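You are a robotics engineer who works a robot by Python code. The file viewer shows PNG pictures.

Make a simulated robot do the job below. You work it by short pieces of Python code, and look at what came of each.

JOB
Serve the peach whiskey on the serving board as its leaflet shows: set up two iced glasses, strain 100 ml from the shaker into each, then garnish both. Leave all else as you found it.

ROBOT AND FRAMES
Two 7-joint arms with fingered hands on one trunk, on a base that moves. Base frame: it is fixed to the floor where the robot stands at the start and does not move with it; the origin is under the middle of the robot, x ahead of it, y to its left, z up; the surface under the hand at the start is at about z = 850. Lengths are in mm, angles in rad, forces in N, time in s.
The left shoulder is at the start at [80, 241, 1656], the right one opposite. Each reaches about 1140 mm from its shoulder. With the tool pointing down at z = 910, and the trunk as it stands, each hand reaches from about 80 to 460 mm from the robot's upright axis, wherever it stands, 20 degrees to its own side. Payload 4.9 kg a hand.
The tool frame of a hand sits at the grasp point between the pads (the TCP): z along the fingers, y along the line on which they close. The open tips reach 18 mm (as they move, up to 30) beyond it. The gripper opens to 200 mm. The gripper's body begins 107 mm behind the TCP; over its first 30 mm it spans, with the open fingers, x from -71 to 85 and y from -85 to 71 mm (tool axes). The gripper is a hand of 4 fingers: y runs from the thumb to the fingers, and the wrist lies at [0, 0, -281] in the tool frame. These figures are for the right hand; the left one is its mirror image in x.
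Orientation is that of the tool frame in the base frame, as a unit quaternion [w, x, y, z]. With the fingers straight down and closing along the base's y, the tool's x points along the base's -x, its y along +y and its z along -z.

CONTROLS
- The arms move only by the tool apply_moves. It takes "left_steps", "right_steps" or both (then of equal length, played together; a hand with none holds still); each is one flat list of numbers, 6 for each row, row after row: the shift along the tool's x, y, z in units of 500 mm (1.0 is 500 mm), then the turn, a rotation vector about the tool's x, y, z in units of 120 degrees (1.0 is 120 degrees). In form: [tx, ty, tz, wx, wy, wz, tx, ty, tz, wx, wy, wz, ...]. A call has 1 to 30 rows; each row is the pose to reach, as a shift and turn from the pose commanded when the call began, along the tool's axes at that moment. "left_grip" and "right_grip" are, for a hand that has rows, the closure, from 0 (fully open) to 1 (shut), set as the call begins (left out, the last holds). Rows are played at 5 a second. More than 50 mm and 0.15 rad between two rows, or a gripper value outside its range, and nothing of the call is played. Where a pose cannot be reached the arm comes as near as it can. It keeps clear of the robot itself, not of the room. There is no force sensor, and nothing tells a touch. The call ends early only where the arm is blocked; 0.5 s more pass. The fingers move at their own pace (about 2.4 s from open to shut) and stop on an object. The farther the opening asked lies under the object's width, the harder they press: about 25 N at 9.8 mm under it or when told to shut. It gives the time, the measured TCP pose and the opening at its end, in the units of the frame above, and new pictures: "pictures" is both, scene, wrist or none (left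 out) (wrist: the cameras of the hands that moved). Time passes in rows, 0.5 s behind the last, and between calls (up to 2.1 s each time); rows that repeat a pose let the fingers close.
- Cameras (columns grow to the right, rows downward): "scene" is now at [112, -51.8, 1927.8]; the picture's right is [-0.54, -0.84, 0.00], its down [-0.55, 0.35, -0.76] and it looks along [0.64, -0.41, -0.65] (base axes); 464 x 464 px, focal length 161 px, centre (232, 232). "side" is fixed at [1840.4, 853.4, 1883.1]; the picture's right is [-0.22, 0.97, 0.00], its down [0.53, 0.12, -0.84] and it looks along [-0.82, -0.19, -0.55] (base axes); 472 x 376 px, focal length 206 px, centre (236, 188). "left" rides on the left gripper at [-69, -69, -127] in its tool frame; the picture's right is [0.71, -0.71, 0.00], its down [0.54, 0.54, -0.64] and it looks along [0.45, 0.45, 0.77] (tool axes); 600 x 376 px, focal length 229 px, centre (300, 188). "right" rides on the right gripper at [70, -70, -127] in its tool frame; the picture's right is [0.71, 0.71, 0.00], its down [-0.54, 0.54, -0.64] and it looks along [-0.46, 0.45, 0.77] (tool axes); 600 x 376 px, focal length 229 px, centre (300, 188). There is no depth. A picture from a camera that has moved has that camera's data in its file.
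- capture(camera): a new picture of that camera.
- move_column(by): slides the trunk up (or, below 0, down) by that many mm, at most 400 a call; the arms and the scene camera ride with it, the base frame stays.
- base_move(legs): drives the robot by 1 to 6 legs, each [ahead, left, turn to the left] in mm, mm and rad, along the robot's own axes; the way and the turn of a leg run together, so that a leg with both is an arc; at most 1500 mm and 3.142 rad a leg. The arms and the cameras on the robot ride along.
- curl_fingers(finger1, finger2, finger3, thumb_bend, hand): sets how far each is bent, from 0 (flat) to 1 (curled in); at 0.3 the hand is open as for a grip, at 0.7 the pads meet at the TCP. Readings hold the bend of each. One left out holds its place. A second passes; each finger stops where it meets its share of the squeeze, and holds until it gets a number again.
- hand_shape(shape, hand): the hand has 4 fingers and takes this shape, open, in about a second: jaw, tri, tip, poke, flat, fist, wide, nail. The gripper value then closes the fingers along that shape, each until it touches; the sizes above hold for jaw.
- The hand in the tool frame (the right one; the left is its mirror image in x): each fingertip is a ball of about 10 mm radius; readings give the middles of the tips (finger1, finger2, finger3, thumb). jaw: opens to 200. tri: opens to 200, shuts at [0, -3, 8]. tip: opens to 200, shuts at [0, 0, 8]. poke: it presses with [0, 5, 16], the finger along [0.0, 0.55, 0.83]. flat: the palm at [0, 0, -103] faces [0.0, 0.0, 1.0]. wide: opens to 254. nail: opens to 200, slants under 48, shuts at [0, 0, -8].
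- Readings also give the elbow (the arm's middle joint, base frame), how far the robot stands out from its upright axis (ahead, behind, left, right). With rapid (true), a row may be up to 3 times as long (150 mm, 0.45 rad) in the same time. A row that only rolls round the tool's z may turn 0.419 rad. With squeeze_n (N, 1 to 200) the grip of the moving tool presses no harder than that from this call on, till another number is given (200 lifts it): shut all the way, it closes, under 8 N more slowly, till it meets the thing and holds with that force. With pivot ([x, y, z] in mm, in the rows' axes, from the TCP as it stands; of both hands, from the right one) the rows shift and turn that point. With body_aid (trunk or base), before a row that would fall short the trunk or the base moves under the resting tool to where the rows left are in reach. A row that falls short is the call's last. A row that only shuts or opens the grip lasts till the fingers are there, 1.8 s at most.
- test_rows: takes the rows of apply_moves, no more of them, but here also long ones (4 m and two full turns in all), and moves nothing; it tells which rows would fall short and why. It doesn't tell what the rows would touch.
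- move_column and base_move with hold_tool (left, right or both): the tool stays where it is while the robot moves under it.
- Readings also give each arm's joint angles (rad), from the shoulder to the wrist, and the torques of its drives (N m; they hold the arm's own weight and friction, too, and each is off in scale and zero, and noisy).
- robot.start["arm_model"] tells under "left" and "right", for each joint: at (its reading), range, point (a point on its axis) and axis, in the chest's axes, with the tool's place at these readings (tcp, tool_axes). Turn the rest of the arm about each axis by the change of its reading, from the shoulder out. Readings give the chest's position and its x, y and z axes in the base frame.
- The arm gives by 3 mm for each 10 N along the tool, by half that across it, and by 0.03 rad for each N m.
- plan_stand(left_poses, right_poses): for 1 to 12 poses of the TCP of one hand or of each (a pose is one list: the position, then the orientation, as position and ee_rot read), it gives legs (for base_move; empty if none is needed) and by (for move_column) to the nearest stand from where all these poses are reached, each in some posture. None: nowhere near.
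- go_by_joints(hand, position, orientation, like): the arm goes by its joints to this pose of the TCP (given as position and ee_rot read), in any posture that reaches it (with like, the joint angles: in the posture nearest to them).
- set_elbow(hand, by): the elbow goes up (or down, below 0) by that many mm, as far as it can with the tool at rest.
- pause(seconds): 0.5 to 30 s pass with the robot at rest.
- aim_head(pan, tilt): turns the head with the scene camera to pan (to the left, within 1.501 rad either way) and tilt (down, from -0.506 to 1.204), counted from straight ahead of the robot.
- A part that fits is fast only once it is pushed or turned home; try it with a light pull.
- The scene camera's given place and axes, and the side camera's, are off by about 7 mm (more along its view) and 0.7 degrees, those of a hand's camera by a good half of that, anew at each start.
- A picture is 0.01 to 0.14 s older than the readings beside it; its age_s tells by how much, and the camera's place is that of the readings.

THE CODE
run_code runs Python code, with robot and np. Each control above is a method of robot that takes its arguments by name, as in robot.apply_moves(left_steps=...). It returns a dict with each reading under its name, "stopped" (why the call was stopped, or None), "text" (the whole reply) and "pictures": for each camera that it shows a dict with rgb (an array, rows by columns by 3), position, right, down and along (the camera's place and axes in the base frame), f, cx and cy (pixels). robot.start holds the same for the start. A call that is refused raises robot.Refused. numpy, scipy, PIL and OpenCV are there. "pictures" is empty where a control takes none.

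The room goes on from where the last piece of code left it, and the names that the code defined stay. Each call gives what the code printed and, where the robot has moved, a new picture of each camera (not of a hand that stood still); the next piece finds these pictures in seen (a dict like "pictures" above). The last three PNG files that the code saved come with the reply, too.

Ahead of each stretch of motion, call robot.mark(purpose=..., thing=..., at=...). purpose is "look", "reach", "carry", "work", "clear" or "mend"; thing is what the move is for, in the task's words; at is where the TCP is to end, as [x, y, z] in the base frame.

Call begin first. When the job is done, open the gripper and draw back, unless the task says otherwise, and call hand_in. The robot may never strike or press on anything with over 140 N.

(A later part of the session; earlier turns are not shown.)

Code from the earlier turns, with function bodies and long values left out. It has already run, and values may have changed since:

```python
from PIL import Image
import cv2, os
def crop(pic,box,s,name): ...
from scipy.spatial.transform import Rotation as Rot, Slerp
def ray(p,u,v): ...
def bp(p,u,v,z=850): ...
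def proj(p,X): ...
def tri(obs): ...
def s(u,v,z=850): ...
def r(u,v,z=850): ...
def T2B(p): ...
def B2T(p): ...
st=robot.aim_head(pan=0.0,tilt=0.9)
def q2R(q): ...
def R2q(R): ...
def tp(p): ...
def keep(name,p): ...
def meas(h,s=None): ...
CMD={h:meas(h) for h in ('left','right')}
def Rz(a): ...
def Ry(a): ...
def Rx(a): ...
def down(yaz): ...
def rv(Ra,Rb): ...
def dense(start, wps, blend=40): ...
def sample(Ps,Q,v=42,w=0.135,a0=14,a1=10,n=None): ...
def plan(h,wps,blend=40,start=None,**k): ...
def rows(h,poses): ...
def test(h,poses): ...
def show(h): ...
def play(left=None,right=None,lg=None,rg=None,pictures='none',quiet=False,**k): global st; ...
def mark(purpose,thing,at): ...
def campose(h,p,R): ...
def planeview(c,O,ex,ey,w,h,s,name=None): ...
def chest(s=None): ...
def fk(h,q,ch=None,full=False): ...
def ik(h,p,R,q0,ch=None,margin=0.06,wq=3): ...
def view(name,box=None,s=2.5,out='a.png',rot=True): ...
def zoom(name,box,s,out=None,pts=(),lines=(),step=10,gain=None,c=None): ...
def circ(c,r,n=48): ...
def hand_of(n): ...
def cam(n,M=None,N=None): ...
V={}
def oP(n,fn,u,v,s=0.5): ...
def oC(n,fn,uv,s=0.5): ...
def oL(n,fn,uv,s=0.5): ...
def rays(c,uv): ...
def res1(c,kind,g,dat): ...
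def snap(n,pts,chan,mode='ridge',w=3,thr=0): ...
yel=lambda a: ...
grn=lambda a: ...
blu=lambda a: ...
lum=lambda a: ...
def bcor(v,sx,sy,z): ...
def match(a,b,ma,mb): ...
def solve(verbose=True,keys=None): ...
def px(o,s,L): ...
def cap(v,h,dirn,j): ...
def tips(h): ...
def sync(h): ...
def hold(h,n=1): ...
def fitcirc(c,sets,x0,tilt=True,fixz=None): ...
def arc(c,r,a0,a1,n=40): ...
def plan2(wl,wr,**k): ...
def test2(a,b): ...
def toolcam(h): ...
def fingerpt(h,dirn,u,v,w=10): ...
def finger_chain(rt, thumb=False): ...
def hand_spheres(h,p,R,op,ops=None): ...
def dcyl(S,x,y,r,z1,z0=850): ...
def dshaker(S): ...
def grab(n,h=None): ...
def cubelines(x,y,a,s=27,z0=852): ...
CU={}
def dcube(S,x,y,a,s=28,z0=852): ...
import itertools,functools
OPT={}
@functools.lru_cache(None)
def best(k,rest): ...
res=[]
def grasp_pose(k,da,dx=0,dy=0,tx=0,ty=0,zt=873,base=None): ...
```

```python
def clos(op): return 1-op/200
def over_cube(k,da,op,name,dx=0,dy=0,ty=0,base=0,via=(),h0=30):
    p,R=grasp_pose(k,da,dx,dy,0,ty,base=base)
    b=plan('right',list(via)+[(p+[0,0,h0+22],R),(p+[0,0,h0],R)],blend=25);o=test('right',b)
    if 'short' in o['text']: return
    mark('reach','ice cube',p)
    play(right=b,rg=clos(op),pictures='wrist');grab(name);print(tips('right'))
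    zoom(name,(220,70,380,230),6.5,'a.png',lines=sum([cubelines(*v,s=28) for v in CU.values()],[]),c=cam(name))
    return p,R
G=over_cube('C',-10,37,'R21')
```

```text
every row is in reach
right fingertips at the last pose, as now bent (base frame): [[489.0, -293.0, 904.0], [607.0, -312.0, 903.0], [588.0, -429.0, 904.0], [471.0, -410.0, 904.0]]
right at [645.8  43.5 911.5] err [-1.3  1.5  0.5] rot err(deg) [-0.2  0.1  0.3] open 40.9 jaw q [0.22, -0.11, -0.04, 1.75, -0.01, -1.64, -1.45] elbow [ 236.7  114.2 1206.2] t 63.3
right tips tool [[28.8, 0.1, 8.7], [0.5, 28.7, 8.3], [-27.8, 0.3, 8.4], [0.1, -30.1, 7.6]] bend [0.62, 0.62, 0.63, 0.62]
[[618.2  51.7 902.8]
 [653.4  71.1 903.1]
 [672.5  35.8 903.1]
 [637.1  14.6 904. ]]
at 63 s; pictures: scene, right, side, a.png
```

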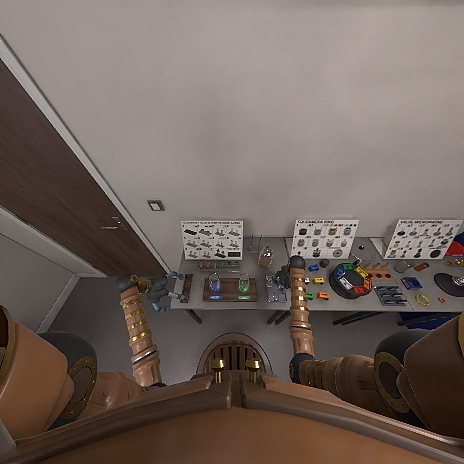

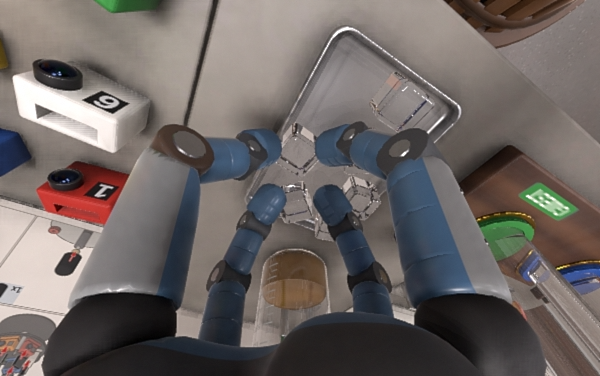

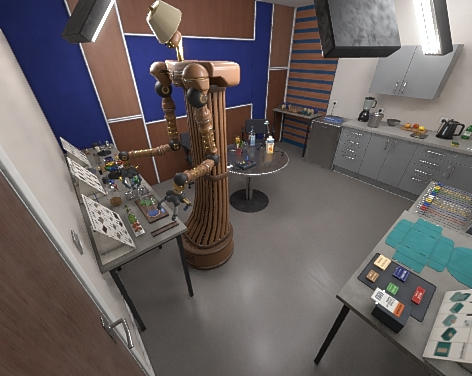

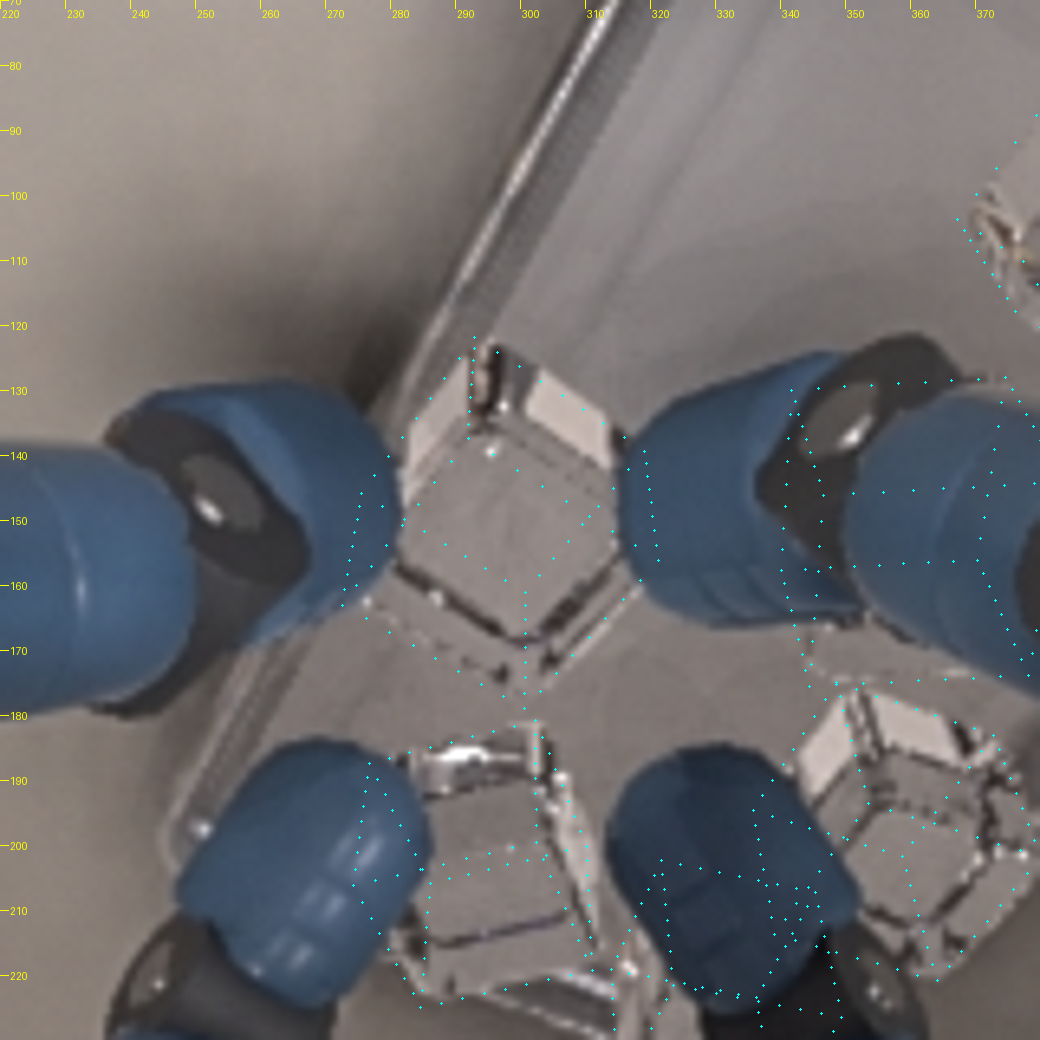

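```python
GLS={'blue':np.array([645.8,470.3,1014.5]),'green':np.array([644.2,289.6,1014.])}
def take_cube(k,G,corr=(0,0,0)):
    p,R=G;p=p+corr
    play(right=plan('right',[(p,R)],a0=9,a1=5))
    play(right=hold('right'),rg=1.0,squeeze_n=8);T=tips('right')
    global HELD
    x,y,a=CU.pop(k);pm,Rm=meas('right');HELD=(Rm.T@(np.array([T[:,0].mean(),T[:,1].mean(),866])-pm),Rm.T@Rz(a));print(HELD[0])
    return 22<st['right_opening']<34
def carry_cube(g,name,dz=8):
    p0,R0=CMD['right'];Rc=R0@HELD[1];a=np.degrees(np.arctan2(Rc[1,0],Rc[0,0]));turn=-((a+45)%90-45)
    R=Rz(turn)@R0;p=GLS[g]+[3,0,8+dz]-R@HELD[0]
    w=[(p0+[0,0,70],R0),(np.array([(p0[0]+p[0])/2-5,p0[1]+55,1040.]),Rz(turn/2)@R0),(np.array([p[0],255,1068.]),R)]
    if g=='blue': w+=[(p+[0,-25,22],R)]
    b=plan('right',w+[(p,R)],blend=28);o=test('right',b)
    print('min clearance of cube to glasses',min(min(dcyl((x[0][None]+x[1]@HELD[0],np.array([18.])),*GLS[j][:2],29.6,1014.5) for j in GLS) for x in b[:-3]))
    if 'short' in o['text']: return
    mark('carry','ice cube',p-[0,0,dz])
    play(right=b,pictures='wrist');grab(name);grab('L'+name[1:])
    pm,Rm=meas('right');cc=pm+Rm@HELD[0];print('cube at',cc)
    L=cubelines(cc[0],cc[1],0,28,cc[2]-14)+[circ(GLS[g],V['gro'])]
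    zoom(name,(235,110,365,230),8,'a.png',lines=L,c=cam(name))
if take_cube('C',G,(0.8,-1,0)): carry_cube('blue','R22')
```

```text
right at [646.8  41.3 881.2] err [-1.1  0.2  0.2] rot err(deg) [-0.3  0.2  0.3] open 37.0 jaw q [0.22, -0.1, -0.04, 1.67, -0.01, -1.57, -1.46] elbow [ 239.3  112.  1207.3] t 64.5
right at [646.7  41.7 881.2] err [-1.2  0.7  0.2] rot err(deg) [-0.2  0.1  0.3] open 27.7 jaw q [0.22, -0.1, -0.04, 1.67, -0.01, -1.57, -1.46] elbow [ 239.3  112.  1207.3] t 65.7
right tips tool [[22.7, 0.1, 8.6], [0.1, 21.5, 7.6], [-23.6, 0.0, 7.3], [0.2, -22.2, 7.9]] bend [0.65, 0.65, 0.65, 0.64]
[-0.1 -0.1 15.2]
every row is in reach
right fingertips at the last pose, as now bent (base frame): [[785.0, -5.0, 1038.0], [817.0, -7.0, 1038.0], [816.0, -38.0, 1039.0], [784.0, -36.0, 1038.0]]
min clearance of cube to glasses 19.363229880032428
right at [ 648.1  470.4 1046.7] err [-0.6 -0.   1. ] rot err(deg) [-0.1 -0.   0.2] open 27.6 jaw q [-0.21, 0.26, -0.62, 1.7, 0.15, -1.9, -0.53] elbow [ 380.4  164.8 1229.6] t 69.9
cube at [ 648.2  470.3 1031.5]
at 70 s; pictures: scene, right, side, a.png
```

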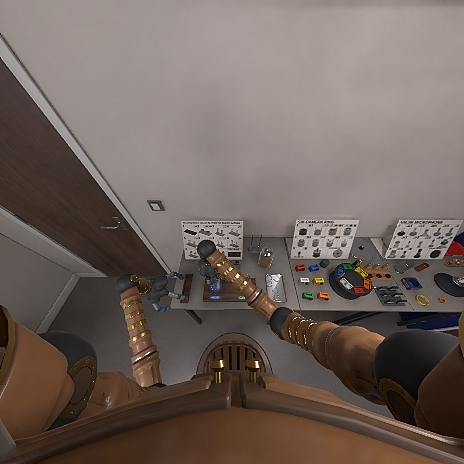

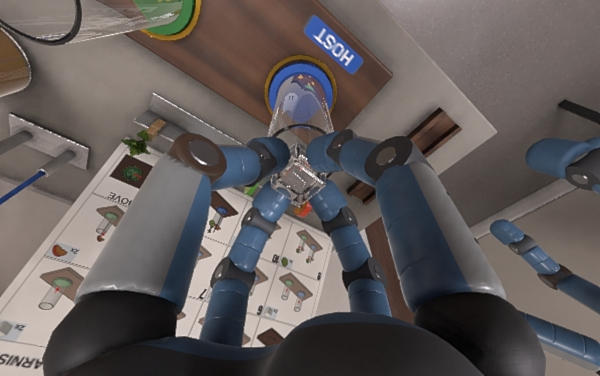

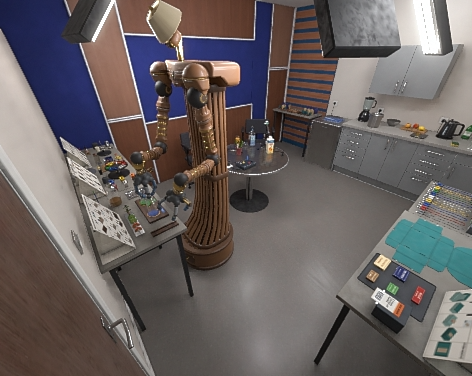

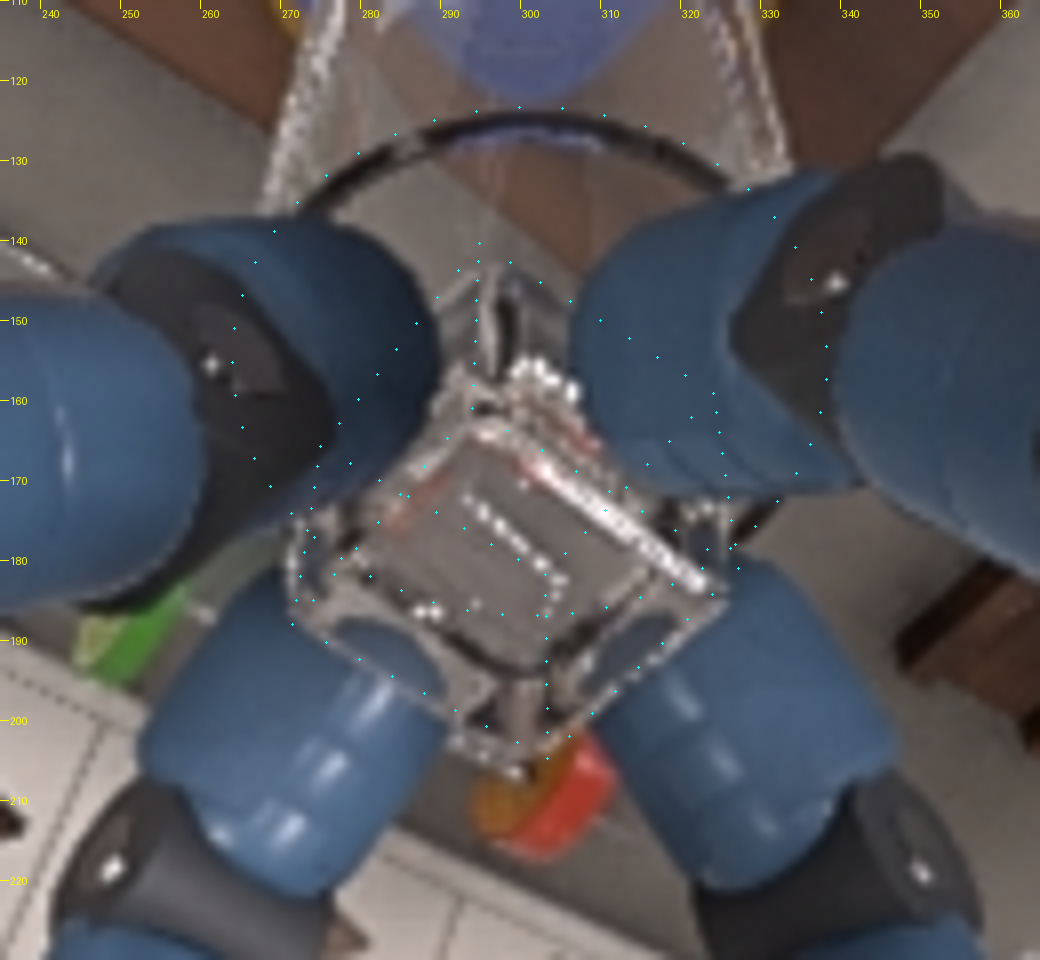

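```python
def drop_cube(name,dz=8,op=40,turn=0):
    p0,R=CMD['right']
    if dz: play(right=plan('right',[(p0-[0,0,dz],Rz(turn)@R)],a0=6,a1=4))
    mark('clear','ice cube',CMD['right'][0])
    play(right=hold('right'),rg=clos(op),pictures='wrist');grab(name);grab('L'+name[1:])
    a=zoom(name,(240,40,360,220),5.5);b=zoom('L'+name[1:],(240,140,330,264),8)
    W=Image.new('RGB',(660+720,992));W.paste(a,(0,0));W.paste(b,(660,0));W.save('a.png')
drop_cube('R23',dz=9,turn=2)
```

```text
right at [ 647.8  470.1 1037.3] err [-0.9 -0.3  0.6] rot err(deg) [-0.3  0.3  0.2] open 27.4 jaw q [-0.21, 0.26, -0.62, 1.68, 0.15, -1.89, -0.57] elbow [ 380.4  164.8 1229.6] t 70.9
right at [ 647.9  470.2 1037.6] err [-0.8 -0.3  0.9] rot err(deg) [-0.3  0.3  0.2] open 39.3 jaw q [-0.21, 0.26, -0.62, 1.68, 0.15, -1.89, -0.57] elbow [ 380.4  164.8 1229.6] t 72.0
at 72 s; pictures: scene, right, side, a.png
```

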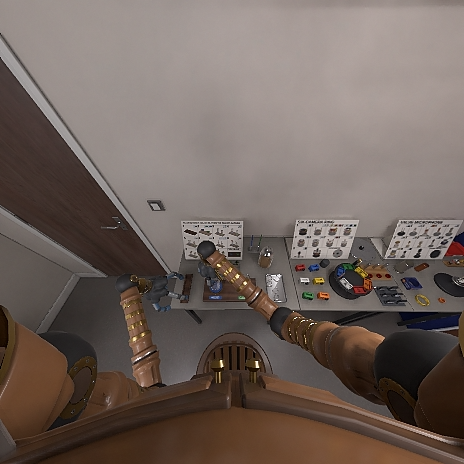

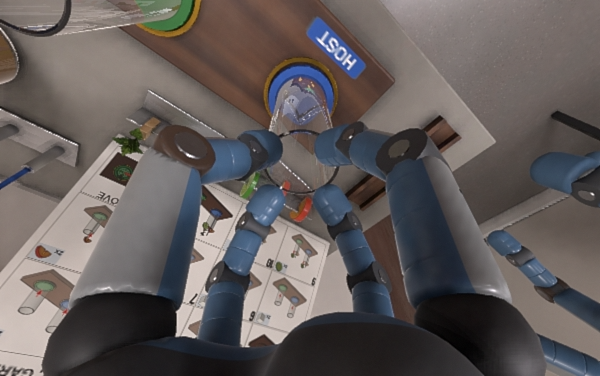

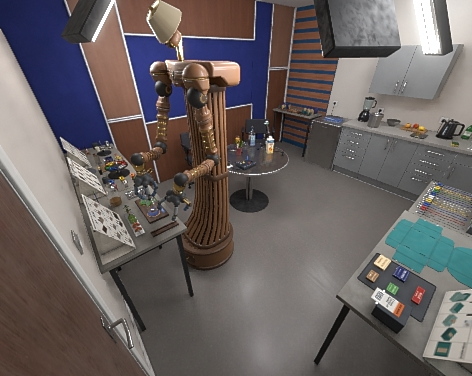

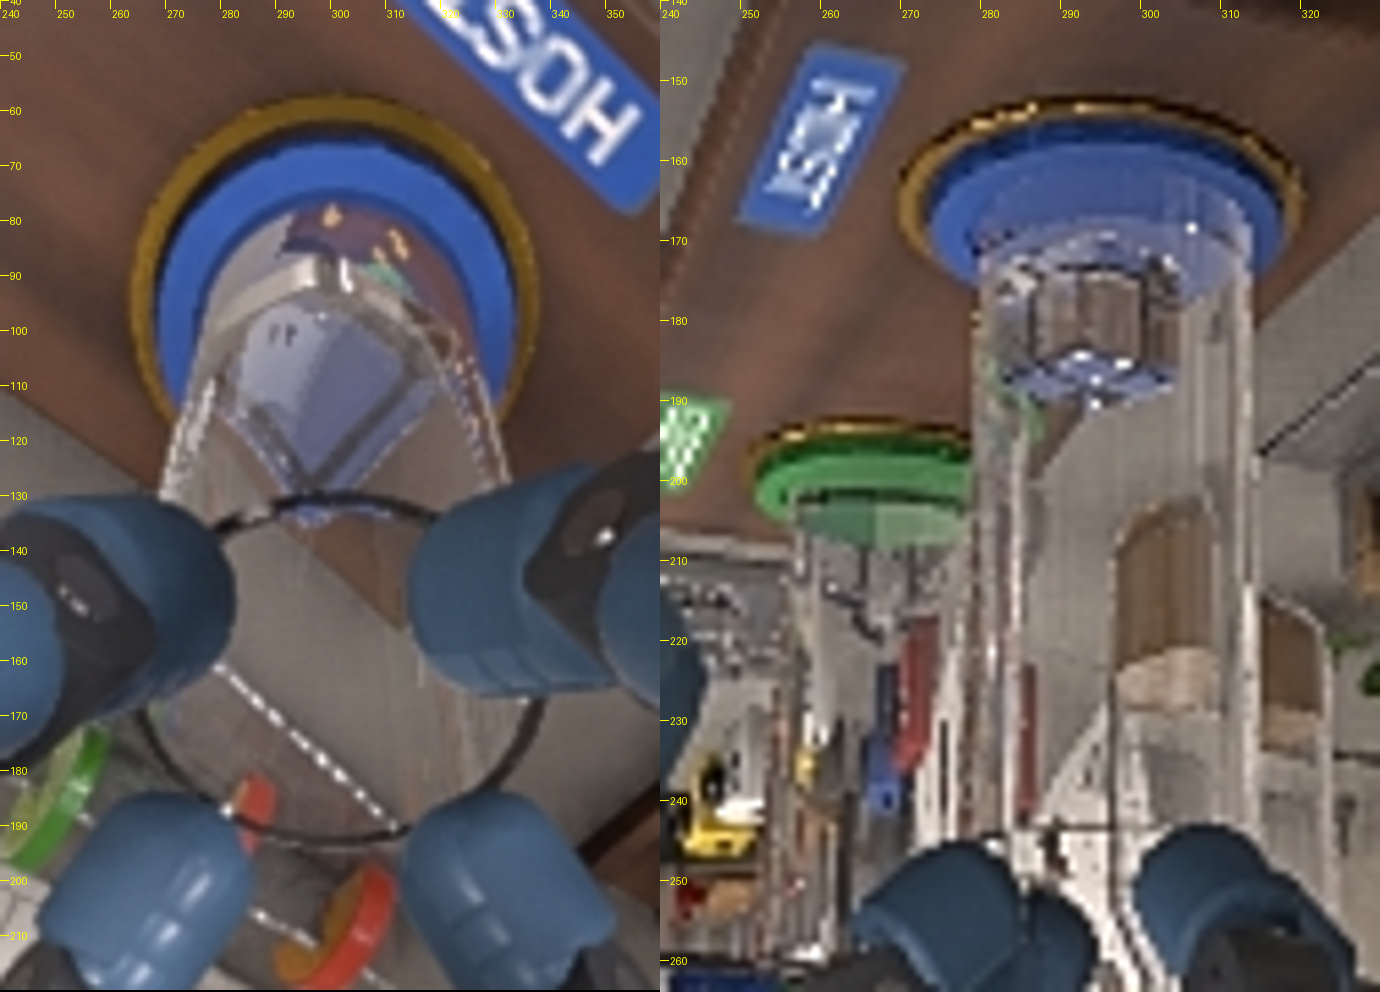

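```python
def clear_all(b,op):
    return np.array([[dshaker(S)]+[dcyl(S,*GLS[j][:2],29.6,1014.5) for j in GLS] for S in [hand_spheres('right',*x,op) for x in b]]).min(0)
def over_cube(k,da,op,name,dx=0,dy=0,ty=0,base=0,h0=26,stop=True):
    p,R=grasp_pose(k,da,dx,dy,0,ty,base=base);p0,R0=CMD['right'];mid=lambda t:R0@Rot.from_rotvec(rv(R0,R)*t).as_matrix()
    via=[(p0+[0,-20,26],R0)]+([(np.array([648,270,1066.]),mid(0.4))] if p0[1]>400 else [])+[(np.array([(648+p[0])/2-8,min(p[1]+60,170),1050.]),mid(0.8))]
    b=plan('right',via+[(p+[0,0,h0+50],R),(p+[0,0,h0],R)],blend=30);print('clear',clear_all(b[1:],op));o=test('right',b)
    if 'short' in o['text']: return
    mark('reach','ice cube',p)
    play(right=b,rg=clos(op),pictures='wrist');grab(name);print(tips('right'))
    zoom(name,(220,70,380,230),6.5,'a.png',lines=sum([cubelines(*v,s=28) for v in CU.values()],[]),c=cam(name))
    return p,R
G=over_cube('F',23,41,'R24',dy=-2.5,ty=-5)
```

```text
clear [12.4 26.3 28.5]
every row is in reach
right fingertips at the last pose, as now bent (base frame): [[633.0, -312.0, 898.0], [662.0, -341.0, 902.0], [631.0, -371.0, 901.0], [603.0, -340.0, 897.0]]
right at [707.8 114.2 906.7] err [-0.6 -0.4 -0.3] rot err(deg) [ 0.   0.4 -0. ] open 39.9 jaw q [0.24, -0.04, -0.23, 1.66, -0.01, -1.54, -0.64] elbow [ 270.4  113.2 1208.2] t 76.0
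right tips tool [[29.2, -0.3, 8.1], [0.3, 29.9, 7.8], [-29.7, -0.4, 7.9], [0.1, -28.9, 8.1]] bend [0.62, 0.62, 0.62, 0.62]
[[691.  137.6 897.2]
 [732.3 132.2 900.9]
 [725.7  90.  900.2]
 [685.2  97.2 896.7]]
at 76 s; pictures: scene, right, side, a.png
```

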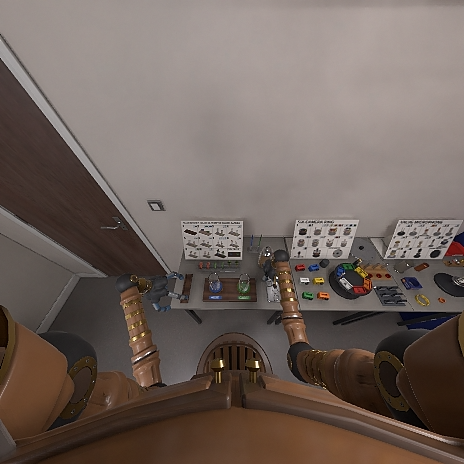

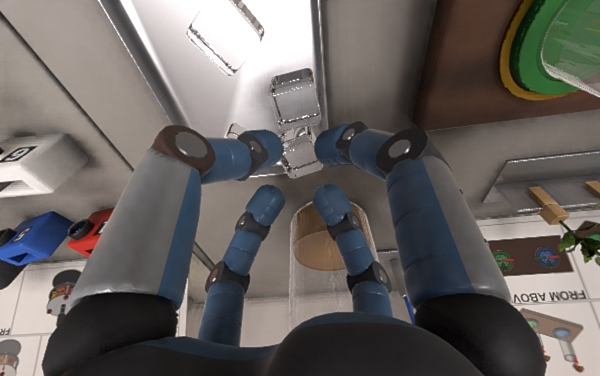

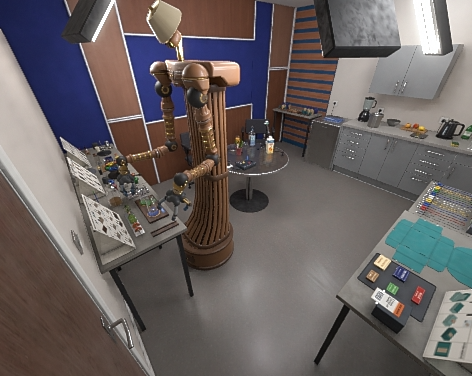

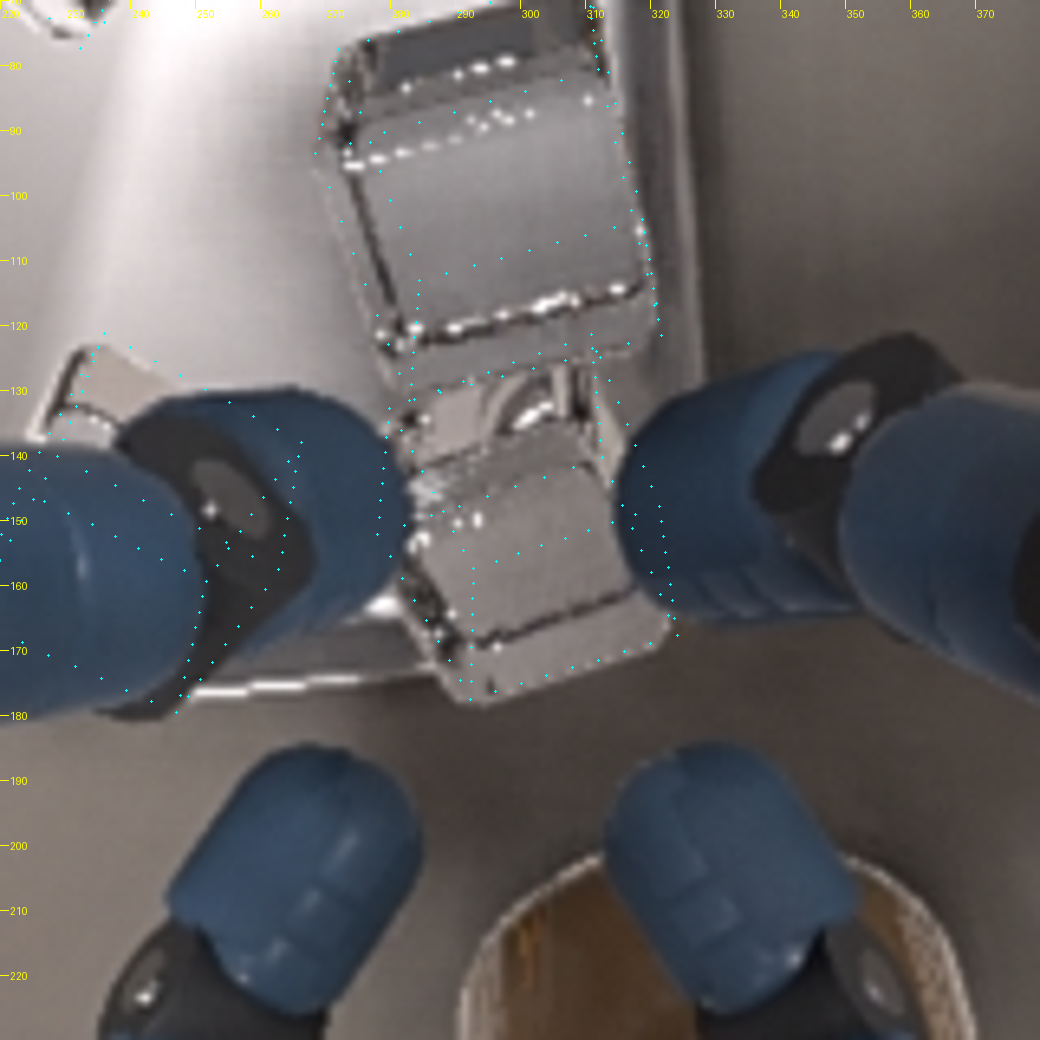

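```python
def carry_cube(g,name,dz=8):
    p0,R0=CMD['right'];Rc=R0@HELD[1];a=np.degrees(np.arctan2(Rc[1,0],Rc[0,0]));turn=-((a+45)%90-45)
    R=Rz(turn)@R0;p=GLS[g]+[4,0,7+dz]-R@HELD[0]
    w=[(p0+[-3,0,60],R0),(np.array([(p0[0]+2*p[0])/3-8,max(p0[1]+30,150),1035.]),Rz(turn/2)@R0),(np.array([p[0],255,1068.]),R)]
    if g=='blue': w+=[(p+[0,-25,22],R)]
    b=plan('right',w+[(p,R)],blend=28);o=test('right',b)
    print('clear',clear_all(b[:-3],28),'cube',min(min(dcyl((x[0][None]+x[1]@HELD[0],np.array([18.])),*GLS[j][:2],29.6,1014.5) for j in GLS) for x in b[:-3]))
    if 'short' in o['text']: return
    mark('carry','ice cube',p-[0,0,dz])
    play(right=b,pictures='wrist');grab(name);grab('L'+name[1:])
    pm,Rm=meas('right');cc=pm+Rm@HELD[0];print('cube at',cc)
    L=cubelines(cc[0],cc[1],0,28,cc[2]-14)+[circ(GLS[g],V['gro'])]
    zoom(name,(235,110,365,230),8,'a.png',lines=L,c=cam(name))
if take_cube('F',G,(0.8,0.2,0.3)): carry_cube('green','R25')
```

```text
right at [708.3 116.6 883. ] err [-0.8  1.9  1.7] rot err(deg) [ 0.1  0.5 -0. ] open 40.2 jaw q [0.23, -0.03, -0.23, 1.59, -0.0, -1.48, -0.63] elbow [ 270.   112.3 1209.8] t 77.0
right at [709.9 115.3 882.1] err [0.7 0.5 0.8] rot err(deg) [ 0.1  0.5 -0. ] open 26.2 jaw q [0.23, -0.03, -0.23, 1.59, -0.0, -1.48, -0.64] elbow [ 270.   112.3 1209.8] t 77.9
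right tips tool [[21.3, 0.3, 7.9], [0.8, 23.7, 8.4], [-23.9, 0.4, 8.6], [0.5, -24.3, 8.0]] bend [0.65, 0.64, 0.64, 0.65]
[ 0.  -0.5 16.1]
every row is in reach
right fingertips at the last pose, as now bent (base frame): [[696.0, -143.0, 1036.0], [713.0, -170.0, 1039.0], [684.0, -188.0, 1038.0], [667.0, -158.0, 1036.0]]
clear [ 14.8 150.   28.2] cube 17.384727090292728
right at [ 647.3  290.  1045.8] err [-0.  -0.1  0.7] rot err(deg) [-0.2 -0.1  0.2] open 27.2 jaw q [0.03, -0.04, -0.46, 2.0, -0.08, -1.89, 0.01] elbow [ 260.1  125.8 1207. ] t 81.2
cube at [ 648.2  289.5 1029.7]
at 81 s; pictures: scene, right, side, a.png
```

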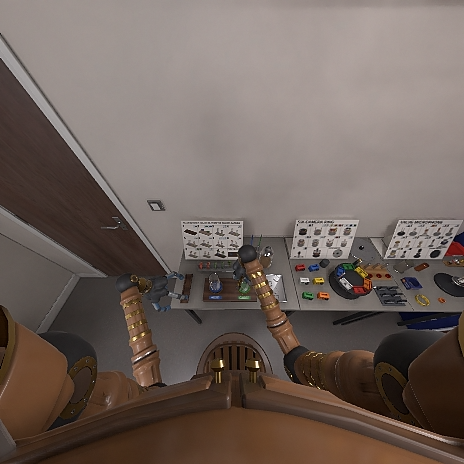

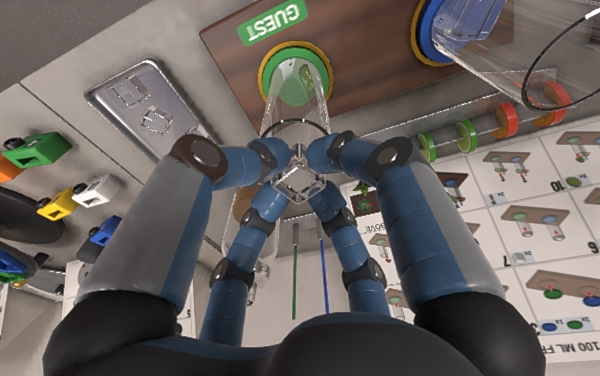

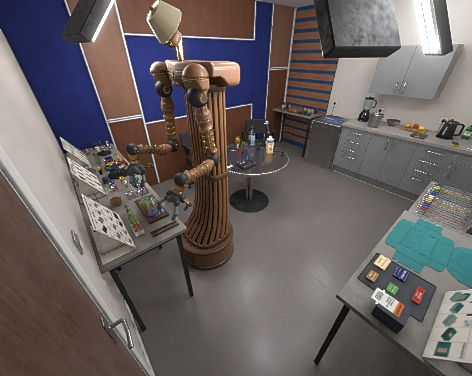

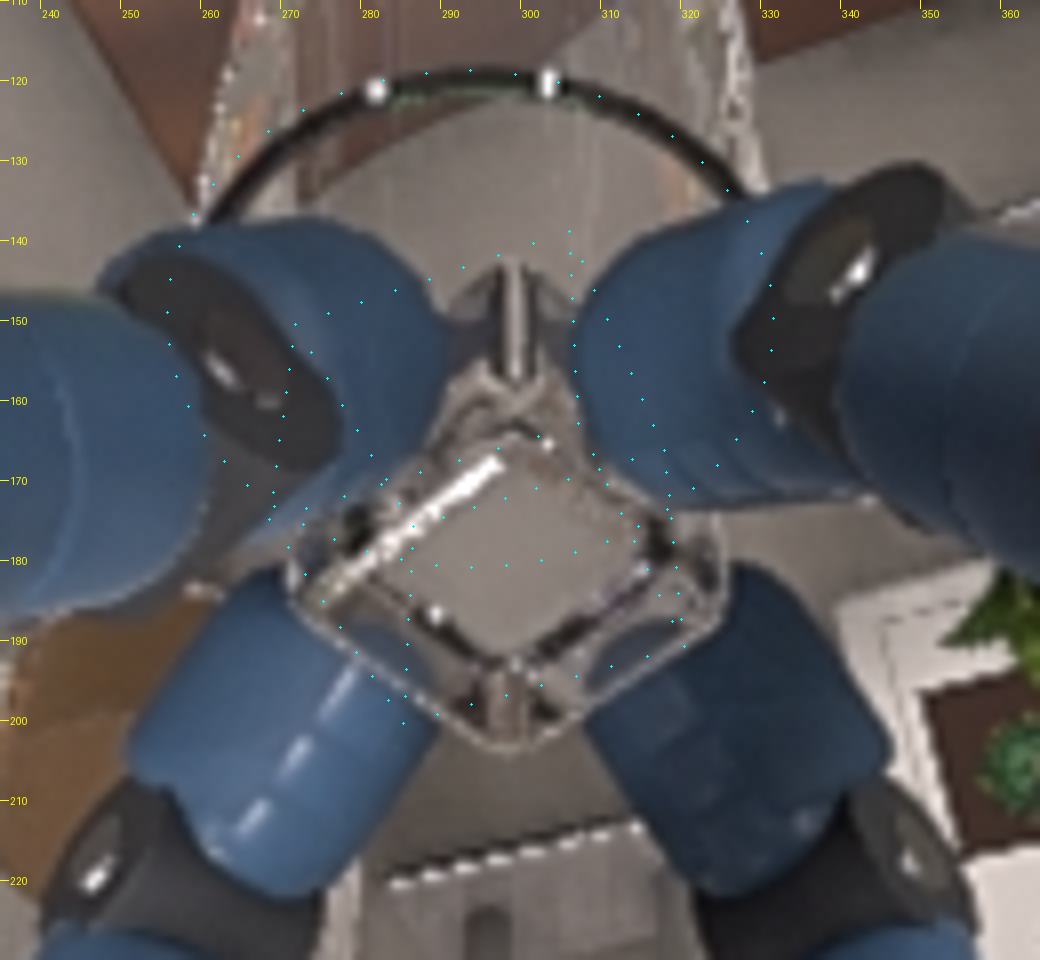

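```python
R=down(0);p=GLS['green']+[4,0,7]-R@[0,0,15.5]
mark('carry','ice cube',p)
play(right=plan('right',[(p+[0,0,5],down(6)),(p,R)],blend=10,w=0.149,a0=20,a1=12))
drop_cube('R26',dz=0)
```

```text
right at [ 648.4  289.1 1036.5] err [ 0.2 -0.5  0. ] rot err(deg) [0.1 0.1 0.1] open 27.2 jaw q [0.04, -0.0, -0.45, 1.94, 0.0, -1.94, 0.41] elbow [ 279.3  125.9 1210.7] t 82.5
right at [ 648.4  289.  1036.6] err [ 0.2 -0.6  0.1] rot err(deg) [-0.   0.3  0.2] open 39.2 jaw q [0.04, -0.0, -0.45, 1.94, 0.0, -1.94, 0.41] elbow [ 279.3  125.9 1210.7] t 83.7
at 84 s; pictures: scene, right, side, a.png
```

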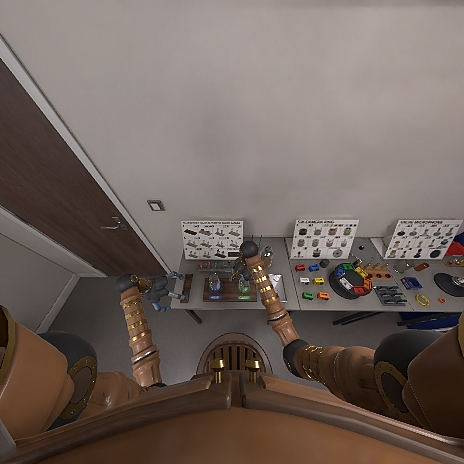

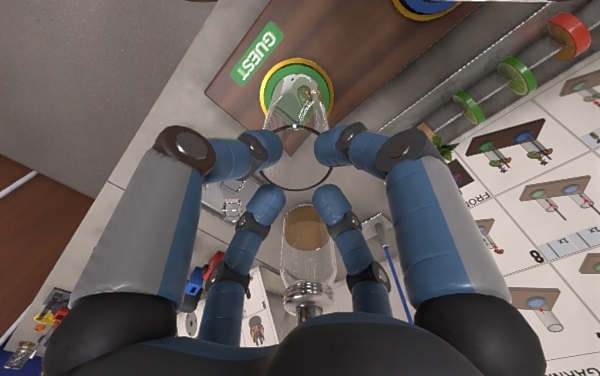

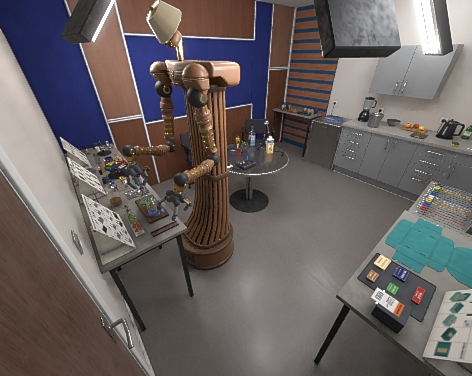

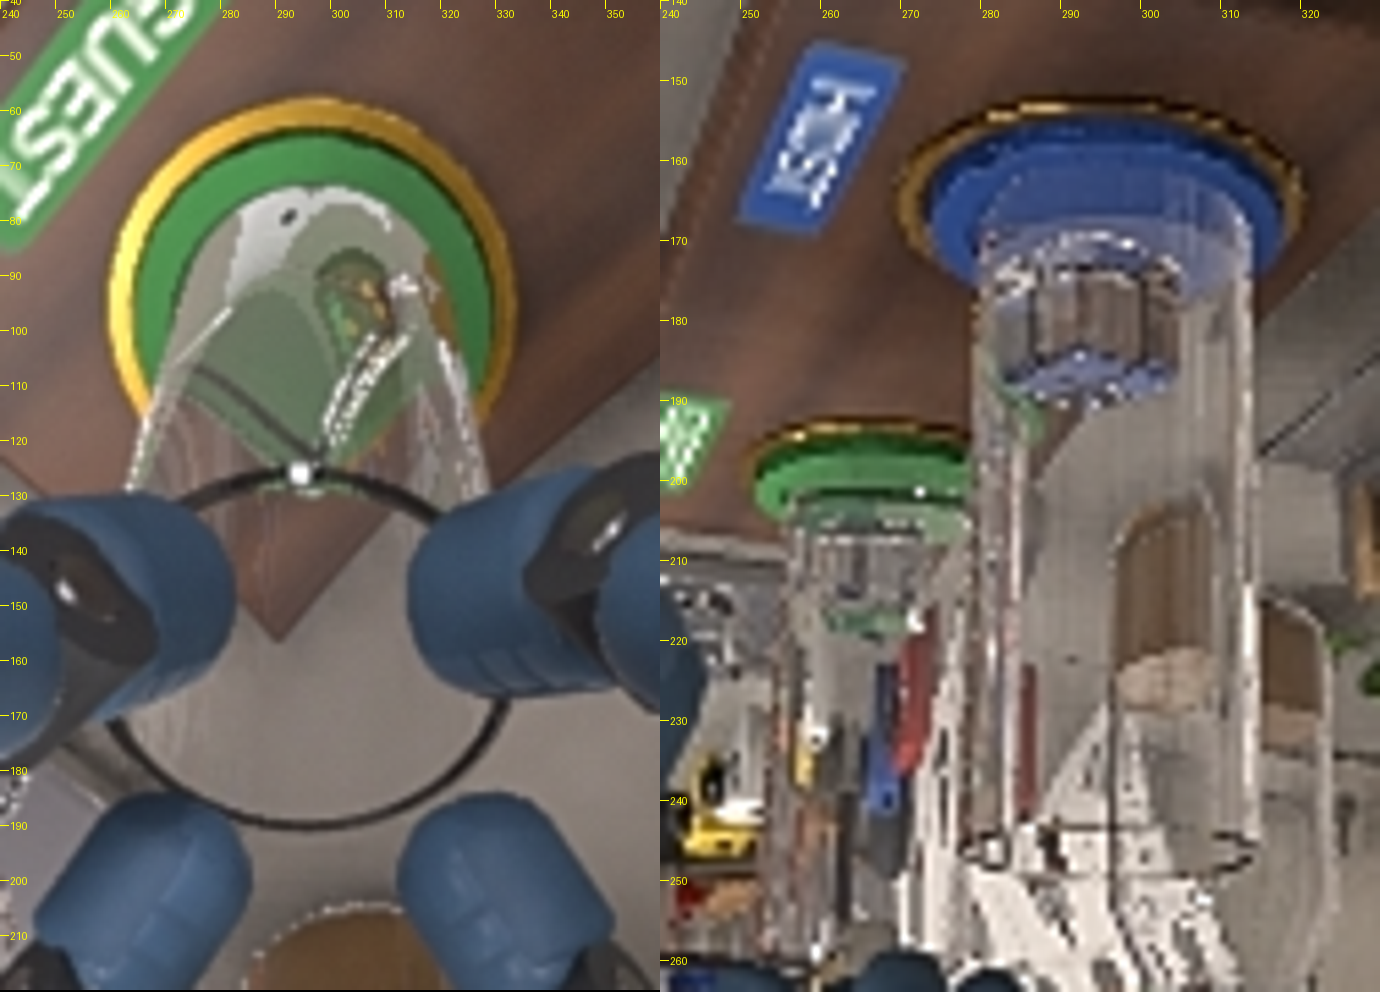

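```python
def carry_cube(g,name,yaz=0,dz=0):
    p0,R0=CMD['right'];R=down(yaz);off=np.array([0,0,15.5]);p=GLS[g]+[4,0,7+dz]-R@off;mid=lambda t:R0@Rot.from_rotvec(rv(R0,R)*t).as_matrix()
    w=[(p0+[0,0,60],R0),(np.array([(p0[0]+2*p[0])/3-8,max(p0[1]+30,150),1035.]),mid(0.6)),(np.array([p[0],255 if g=='blue' else 275,1066.]),R)]
    if g=='blue': w+=[(p+[0,-18,28],R)]
    b=plan('right',w+[(p+[0,0,14],R),(p,R)],blend=22,a1=7);o=test('right',b)
    cl=[round(float(min(dcyl((x[0][None]+x[1]@off+[0,0,-4],np.array([17.])),*GLS[j][:2],29.6,1014.5) for j in GLS)),1) for x in b]
    print('clear',clear_all(b[:-3],28),'cube',cl,[np.round(x[0]-p).tolist() for x in b[-5:]])
    if 'short' in o['text']: return
    mark('carry','ice cube',p)
    play(right=b,pictures='wrist');grab(name)
    pm,Rm=meas('right');cc=pm+Rm@off;print('cube at',cc,st['right_opening'])
    zoom(name,(235,110,365,230),6,'b.png',lines=cubelines(cc[0],cc[1],0,28,cc[2]-14)+[circ(GLS[g],V['gro'])],c=cam(name))
    return np.linalg.norm(cc[:2]-GLS[g][:2])<7 and 24<st['right_opening']<31
G=over_cube('D',-15,40,'R27',base=-90)
```

```text
clear [ 40.7 128.4  24.5]
every row is in reach
right fingertips at the last pose, as now bent (base frame): [[621.0, -290.0, 900.0], [621.0, -331.0, 900.0], [580.0, -331.0, 900.0], [580.0, -290.0, 900.0]]
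right at [666.5 119.6 908.6] err [0.3 0.  1.6] rot err(deg) [-0.2  0.1  0.1] open 39.1 jaw q [0.22, -0.08, -0.22, 1.71, -0.02, -1.63, 0.13] elbow [ 249.   116.6 1209.8] t 86.7
right tips tool [[29.5, 0.3, 8.9], [-0.3, 29.8, 8.1], [-29.7, -0.2, 7.7], [0.1, -30.4, 7.8]] bend [0.62, 0.62, 0.62, 0.62]
[[670.6 148.7 899.6]
 [696.  115.4 900.5]
 [662.4  90.1 901. ]
 [636.4 123.6 900.8]]
at 87 s; pictures: scene, right, side, a.png
```

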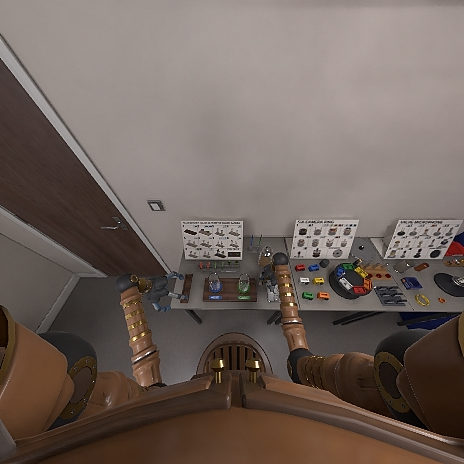

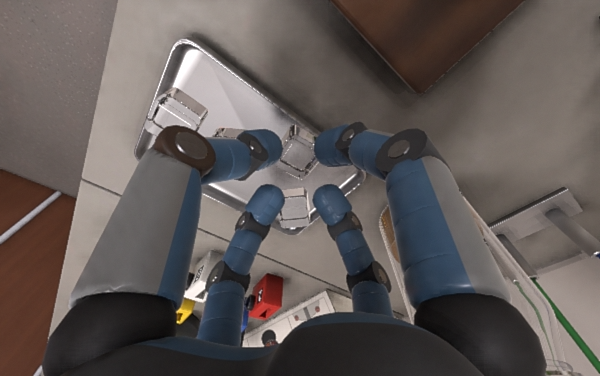

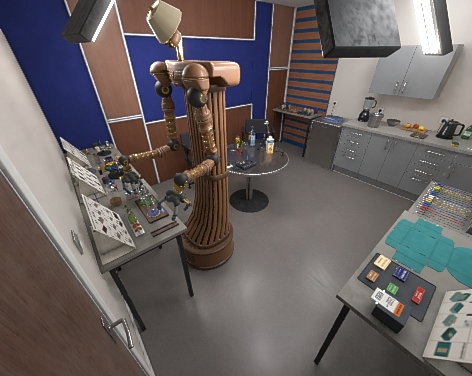

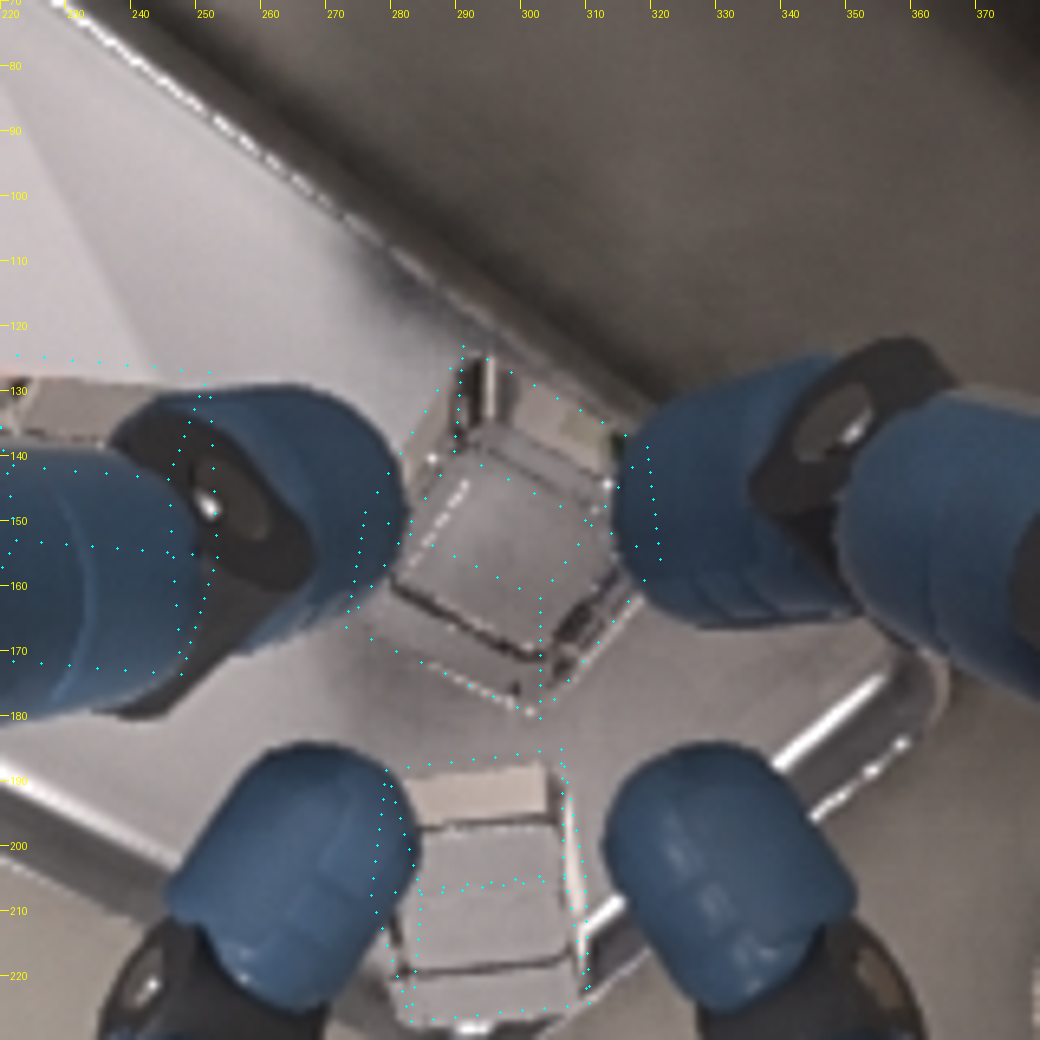

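```python
if take_cube('D',G,(0,0,-0.5)) and carry_cube('blue','R28'):
    drop_cube('R29',dz=0);os.replace('a.png','c.png')
    G=over_cube('B',10,38,'R30',dy=-2)
```

```text
right at [666.6 120.1 879.8] err [ 0.4  0.6 -0.7] rot err(deg) [-0.2  0.1  0.3] open 39.1 jaw q [0.22, -0.07, -0.22, 1.63, -0.02, -1.56, 0.14] elbow [ 253.5  117.6 1208.4] t 87.7
right at [666.5 120.4 880.2] err [ 0.3  0.9 -0.3] rot err(deg) [-0.1  0.1  0.3] open 25.8 jaw q [0.22, -0.07, -0.22, 1.64, -0.02, -1.56, 0.13] elbow [ 253.5  117.6 1208.4] t 88.9
right tips tool [[22.5, 0.5, 8.3], [-0.4, 21.8, 7.9], [-22.4, -0.3, 8.2], [0.7, -22.1, 7.8]] bend [0.65, 0.65, 0.65, 0.65]
[ 0.1 -0.  14.2]
every row is in reach
right fingertips at the last pose, as now bent (base frame): [[815.0, -4.0, 1029.0], [819.0, -36.0, 1029.0], [788.0, -40.0, 1029.0], [784.0, -9.0, 1029.0]]
clear [44.  29.4 26.3] cube [124.9, 124.9, 118.7, 105.8, 88.5, 52.4, 21.4, 14.8, 14.7, 29.1, 41.8, 18.9, 11.4, 1.9, -8.3, -14.0] [[-0.0, -47.0, 28.0], [-0.0, -22.0, 25.0], [-0.0, -6.0, 16.0], [0.0, 0.0, 6.0], [0.0, 0.0, 0.0]]
right at [ 650.1  471.  1036.4] err [ 0.3  0.7 -0.6] rot err(deg) [-0.2  0.2 -0. ] open 25.6 jaw q [-0.19, 0.26, -0.65, 1.67, 0.16, -1.88, 0.87] elbow [ 382.2  158.7 1232.1] t 92.6
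cube at [ 650.1  471.  1020.9] 25.6
right at [ 649.1  470.7 1039. ] err [-0.7  0.4  2. ] rot err(deg) [-0.1  0.2 -0. ] open 38.7 jaw q [-0.19, 0.26, -0.64, 1.68, 0.16, -1.88, 0.87] elbow [ 381.1  165.9 1233.9] t 94.3
clear [98.  27.2 29.1]
every row is in reach
right fingertips at the last pose, as now bent (base frame): [[544.0, -280.0, 900.0], [576.0, -307.0, 899.0], [549.0, -340.0, 899.0], [516.0, -312.0, 900.0]]
right at [621.9  87.5 908.5] err [-0.4  0.3  1.5] rot err(deg) [-0.1  0.  -0. ] open 37.1 jaw q [0.28, -0.18, -0.18, 1.8, -0.04, -1.62, -0.84] elbow [ 207.9  126.6 1208.2] t 98.3
right tips tool [[29.2, 0.0, 7.9], [-0.3, 29.2, 9.4], [-28.7, -0.4, 9.4], [-0.2, -29.1, 8.2]] bend [0.62, 0.62, 0.62, 0.62]
[[602.2 109.1 900.6]
 [643.7 107.  899.1]
 [640.9  66.  899.1]
 [600.5  67.8 900.3]]
at 98 s; pictures: scene, right, side, b.png, c.png, a.png
```

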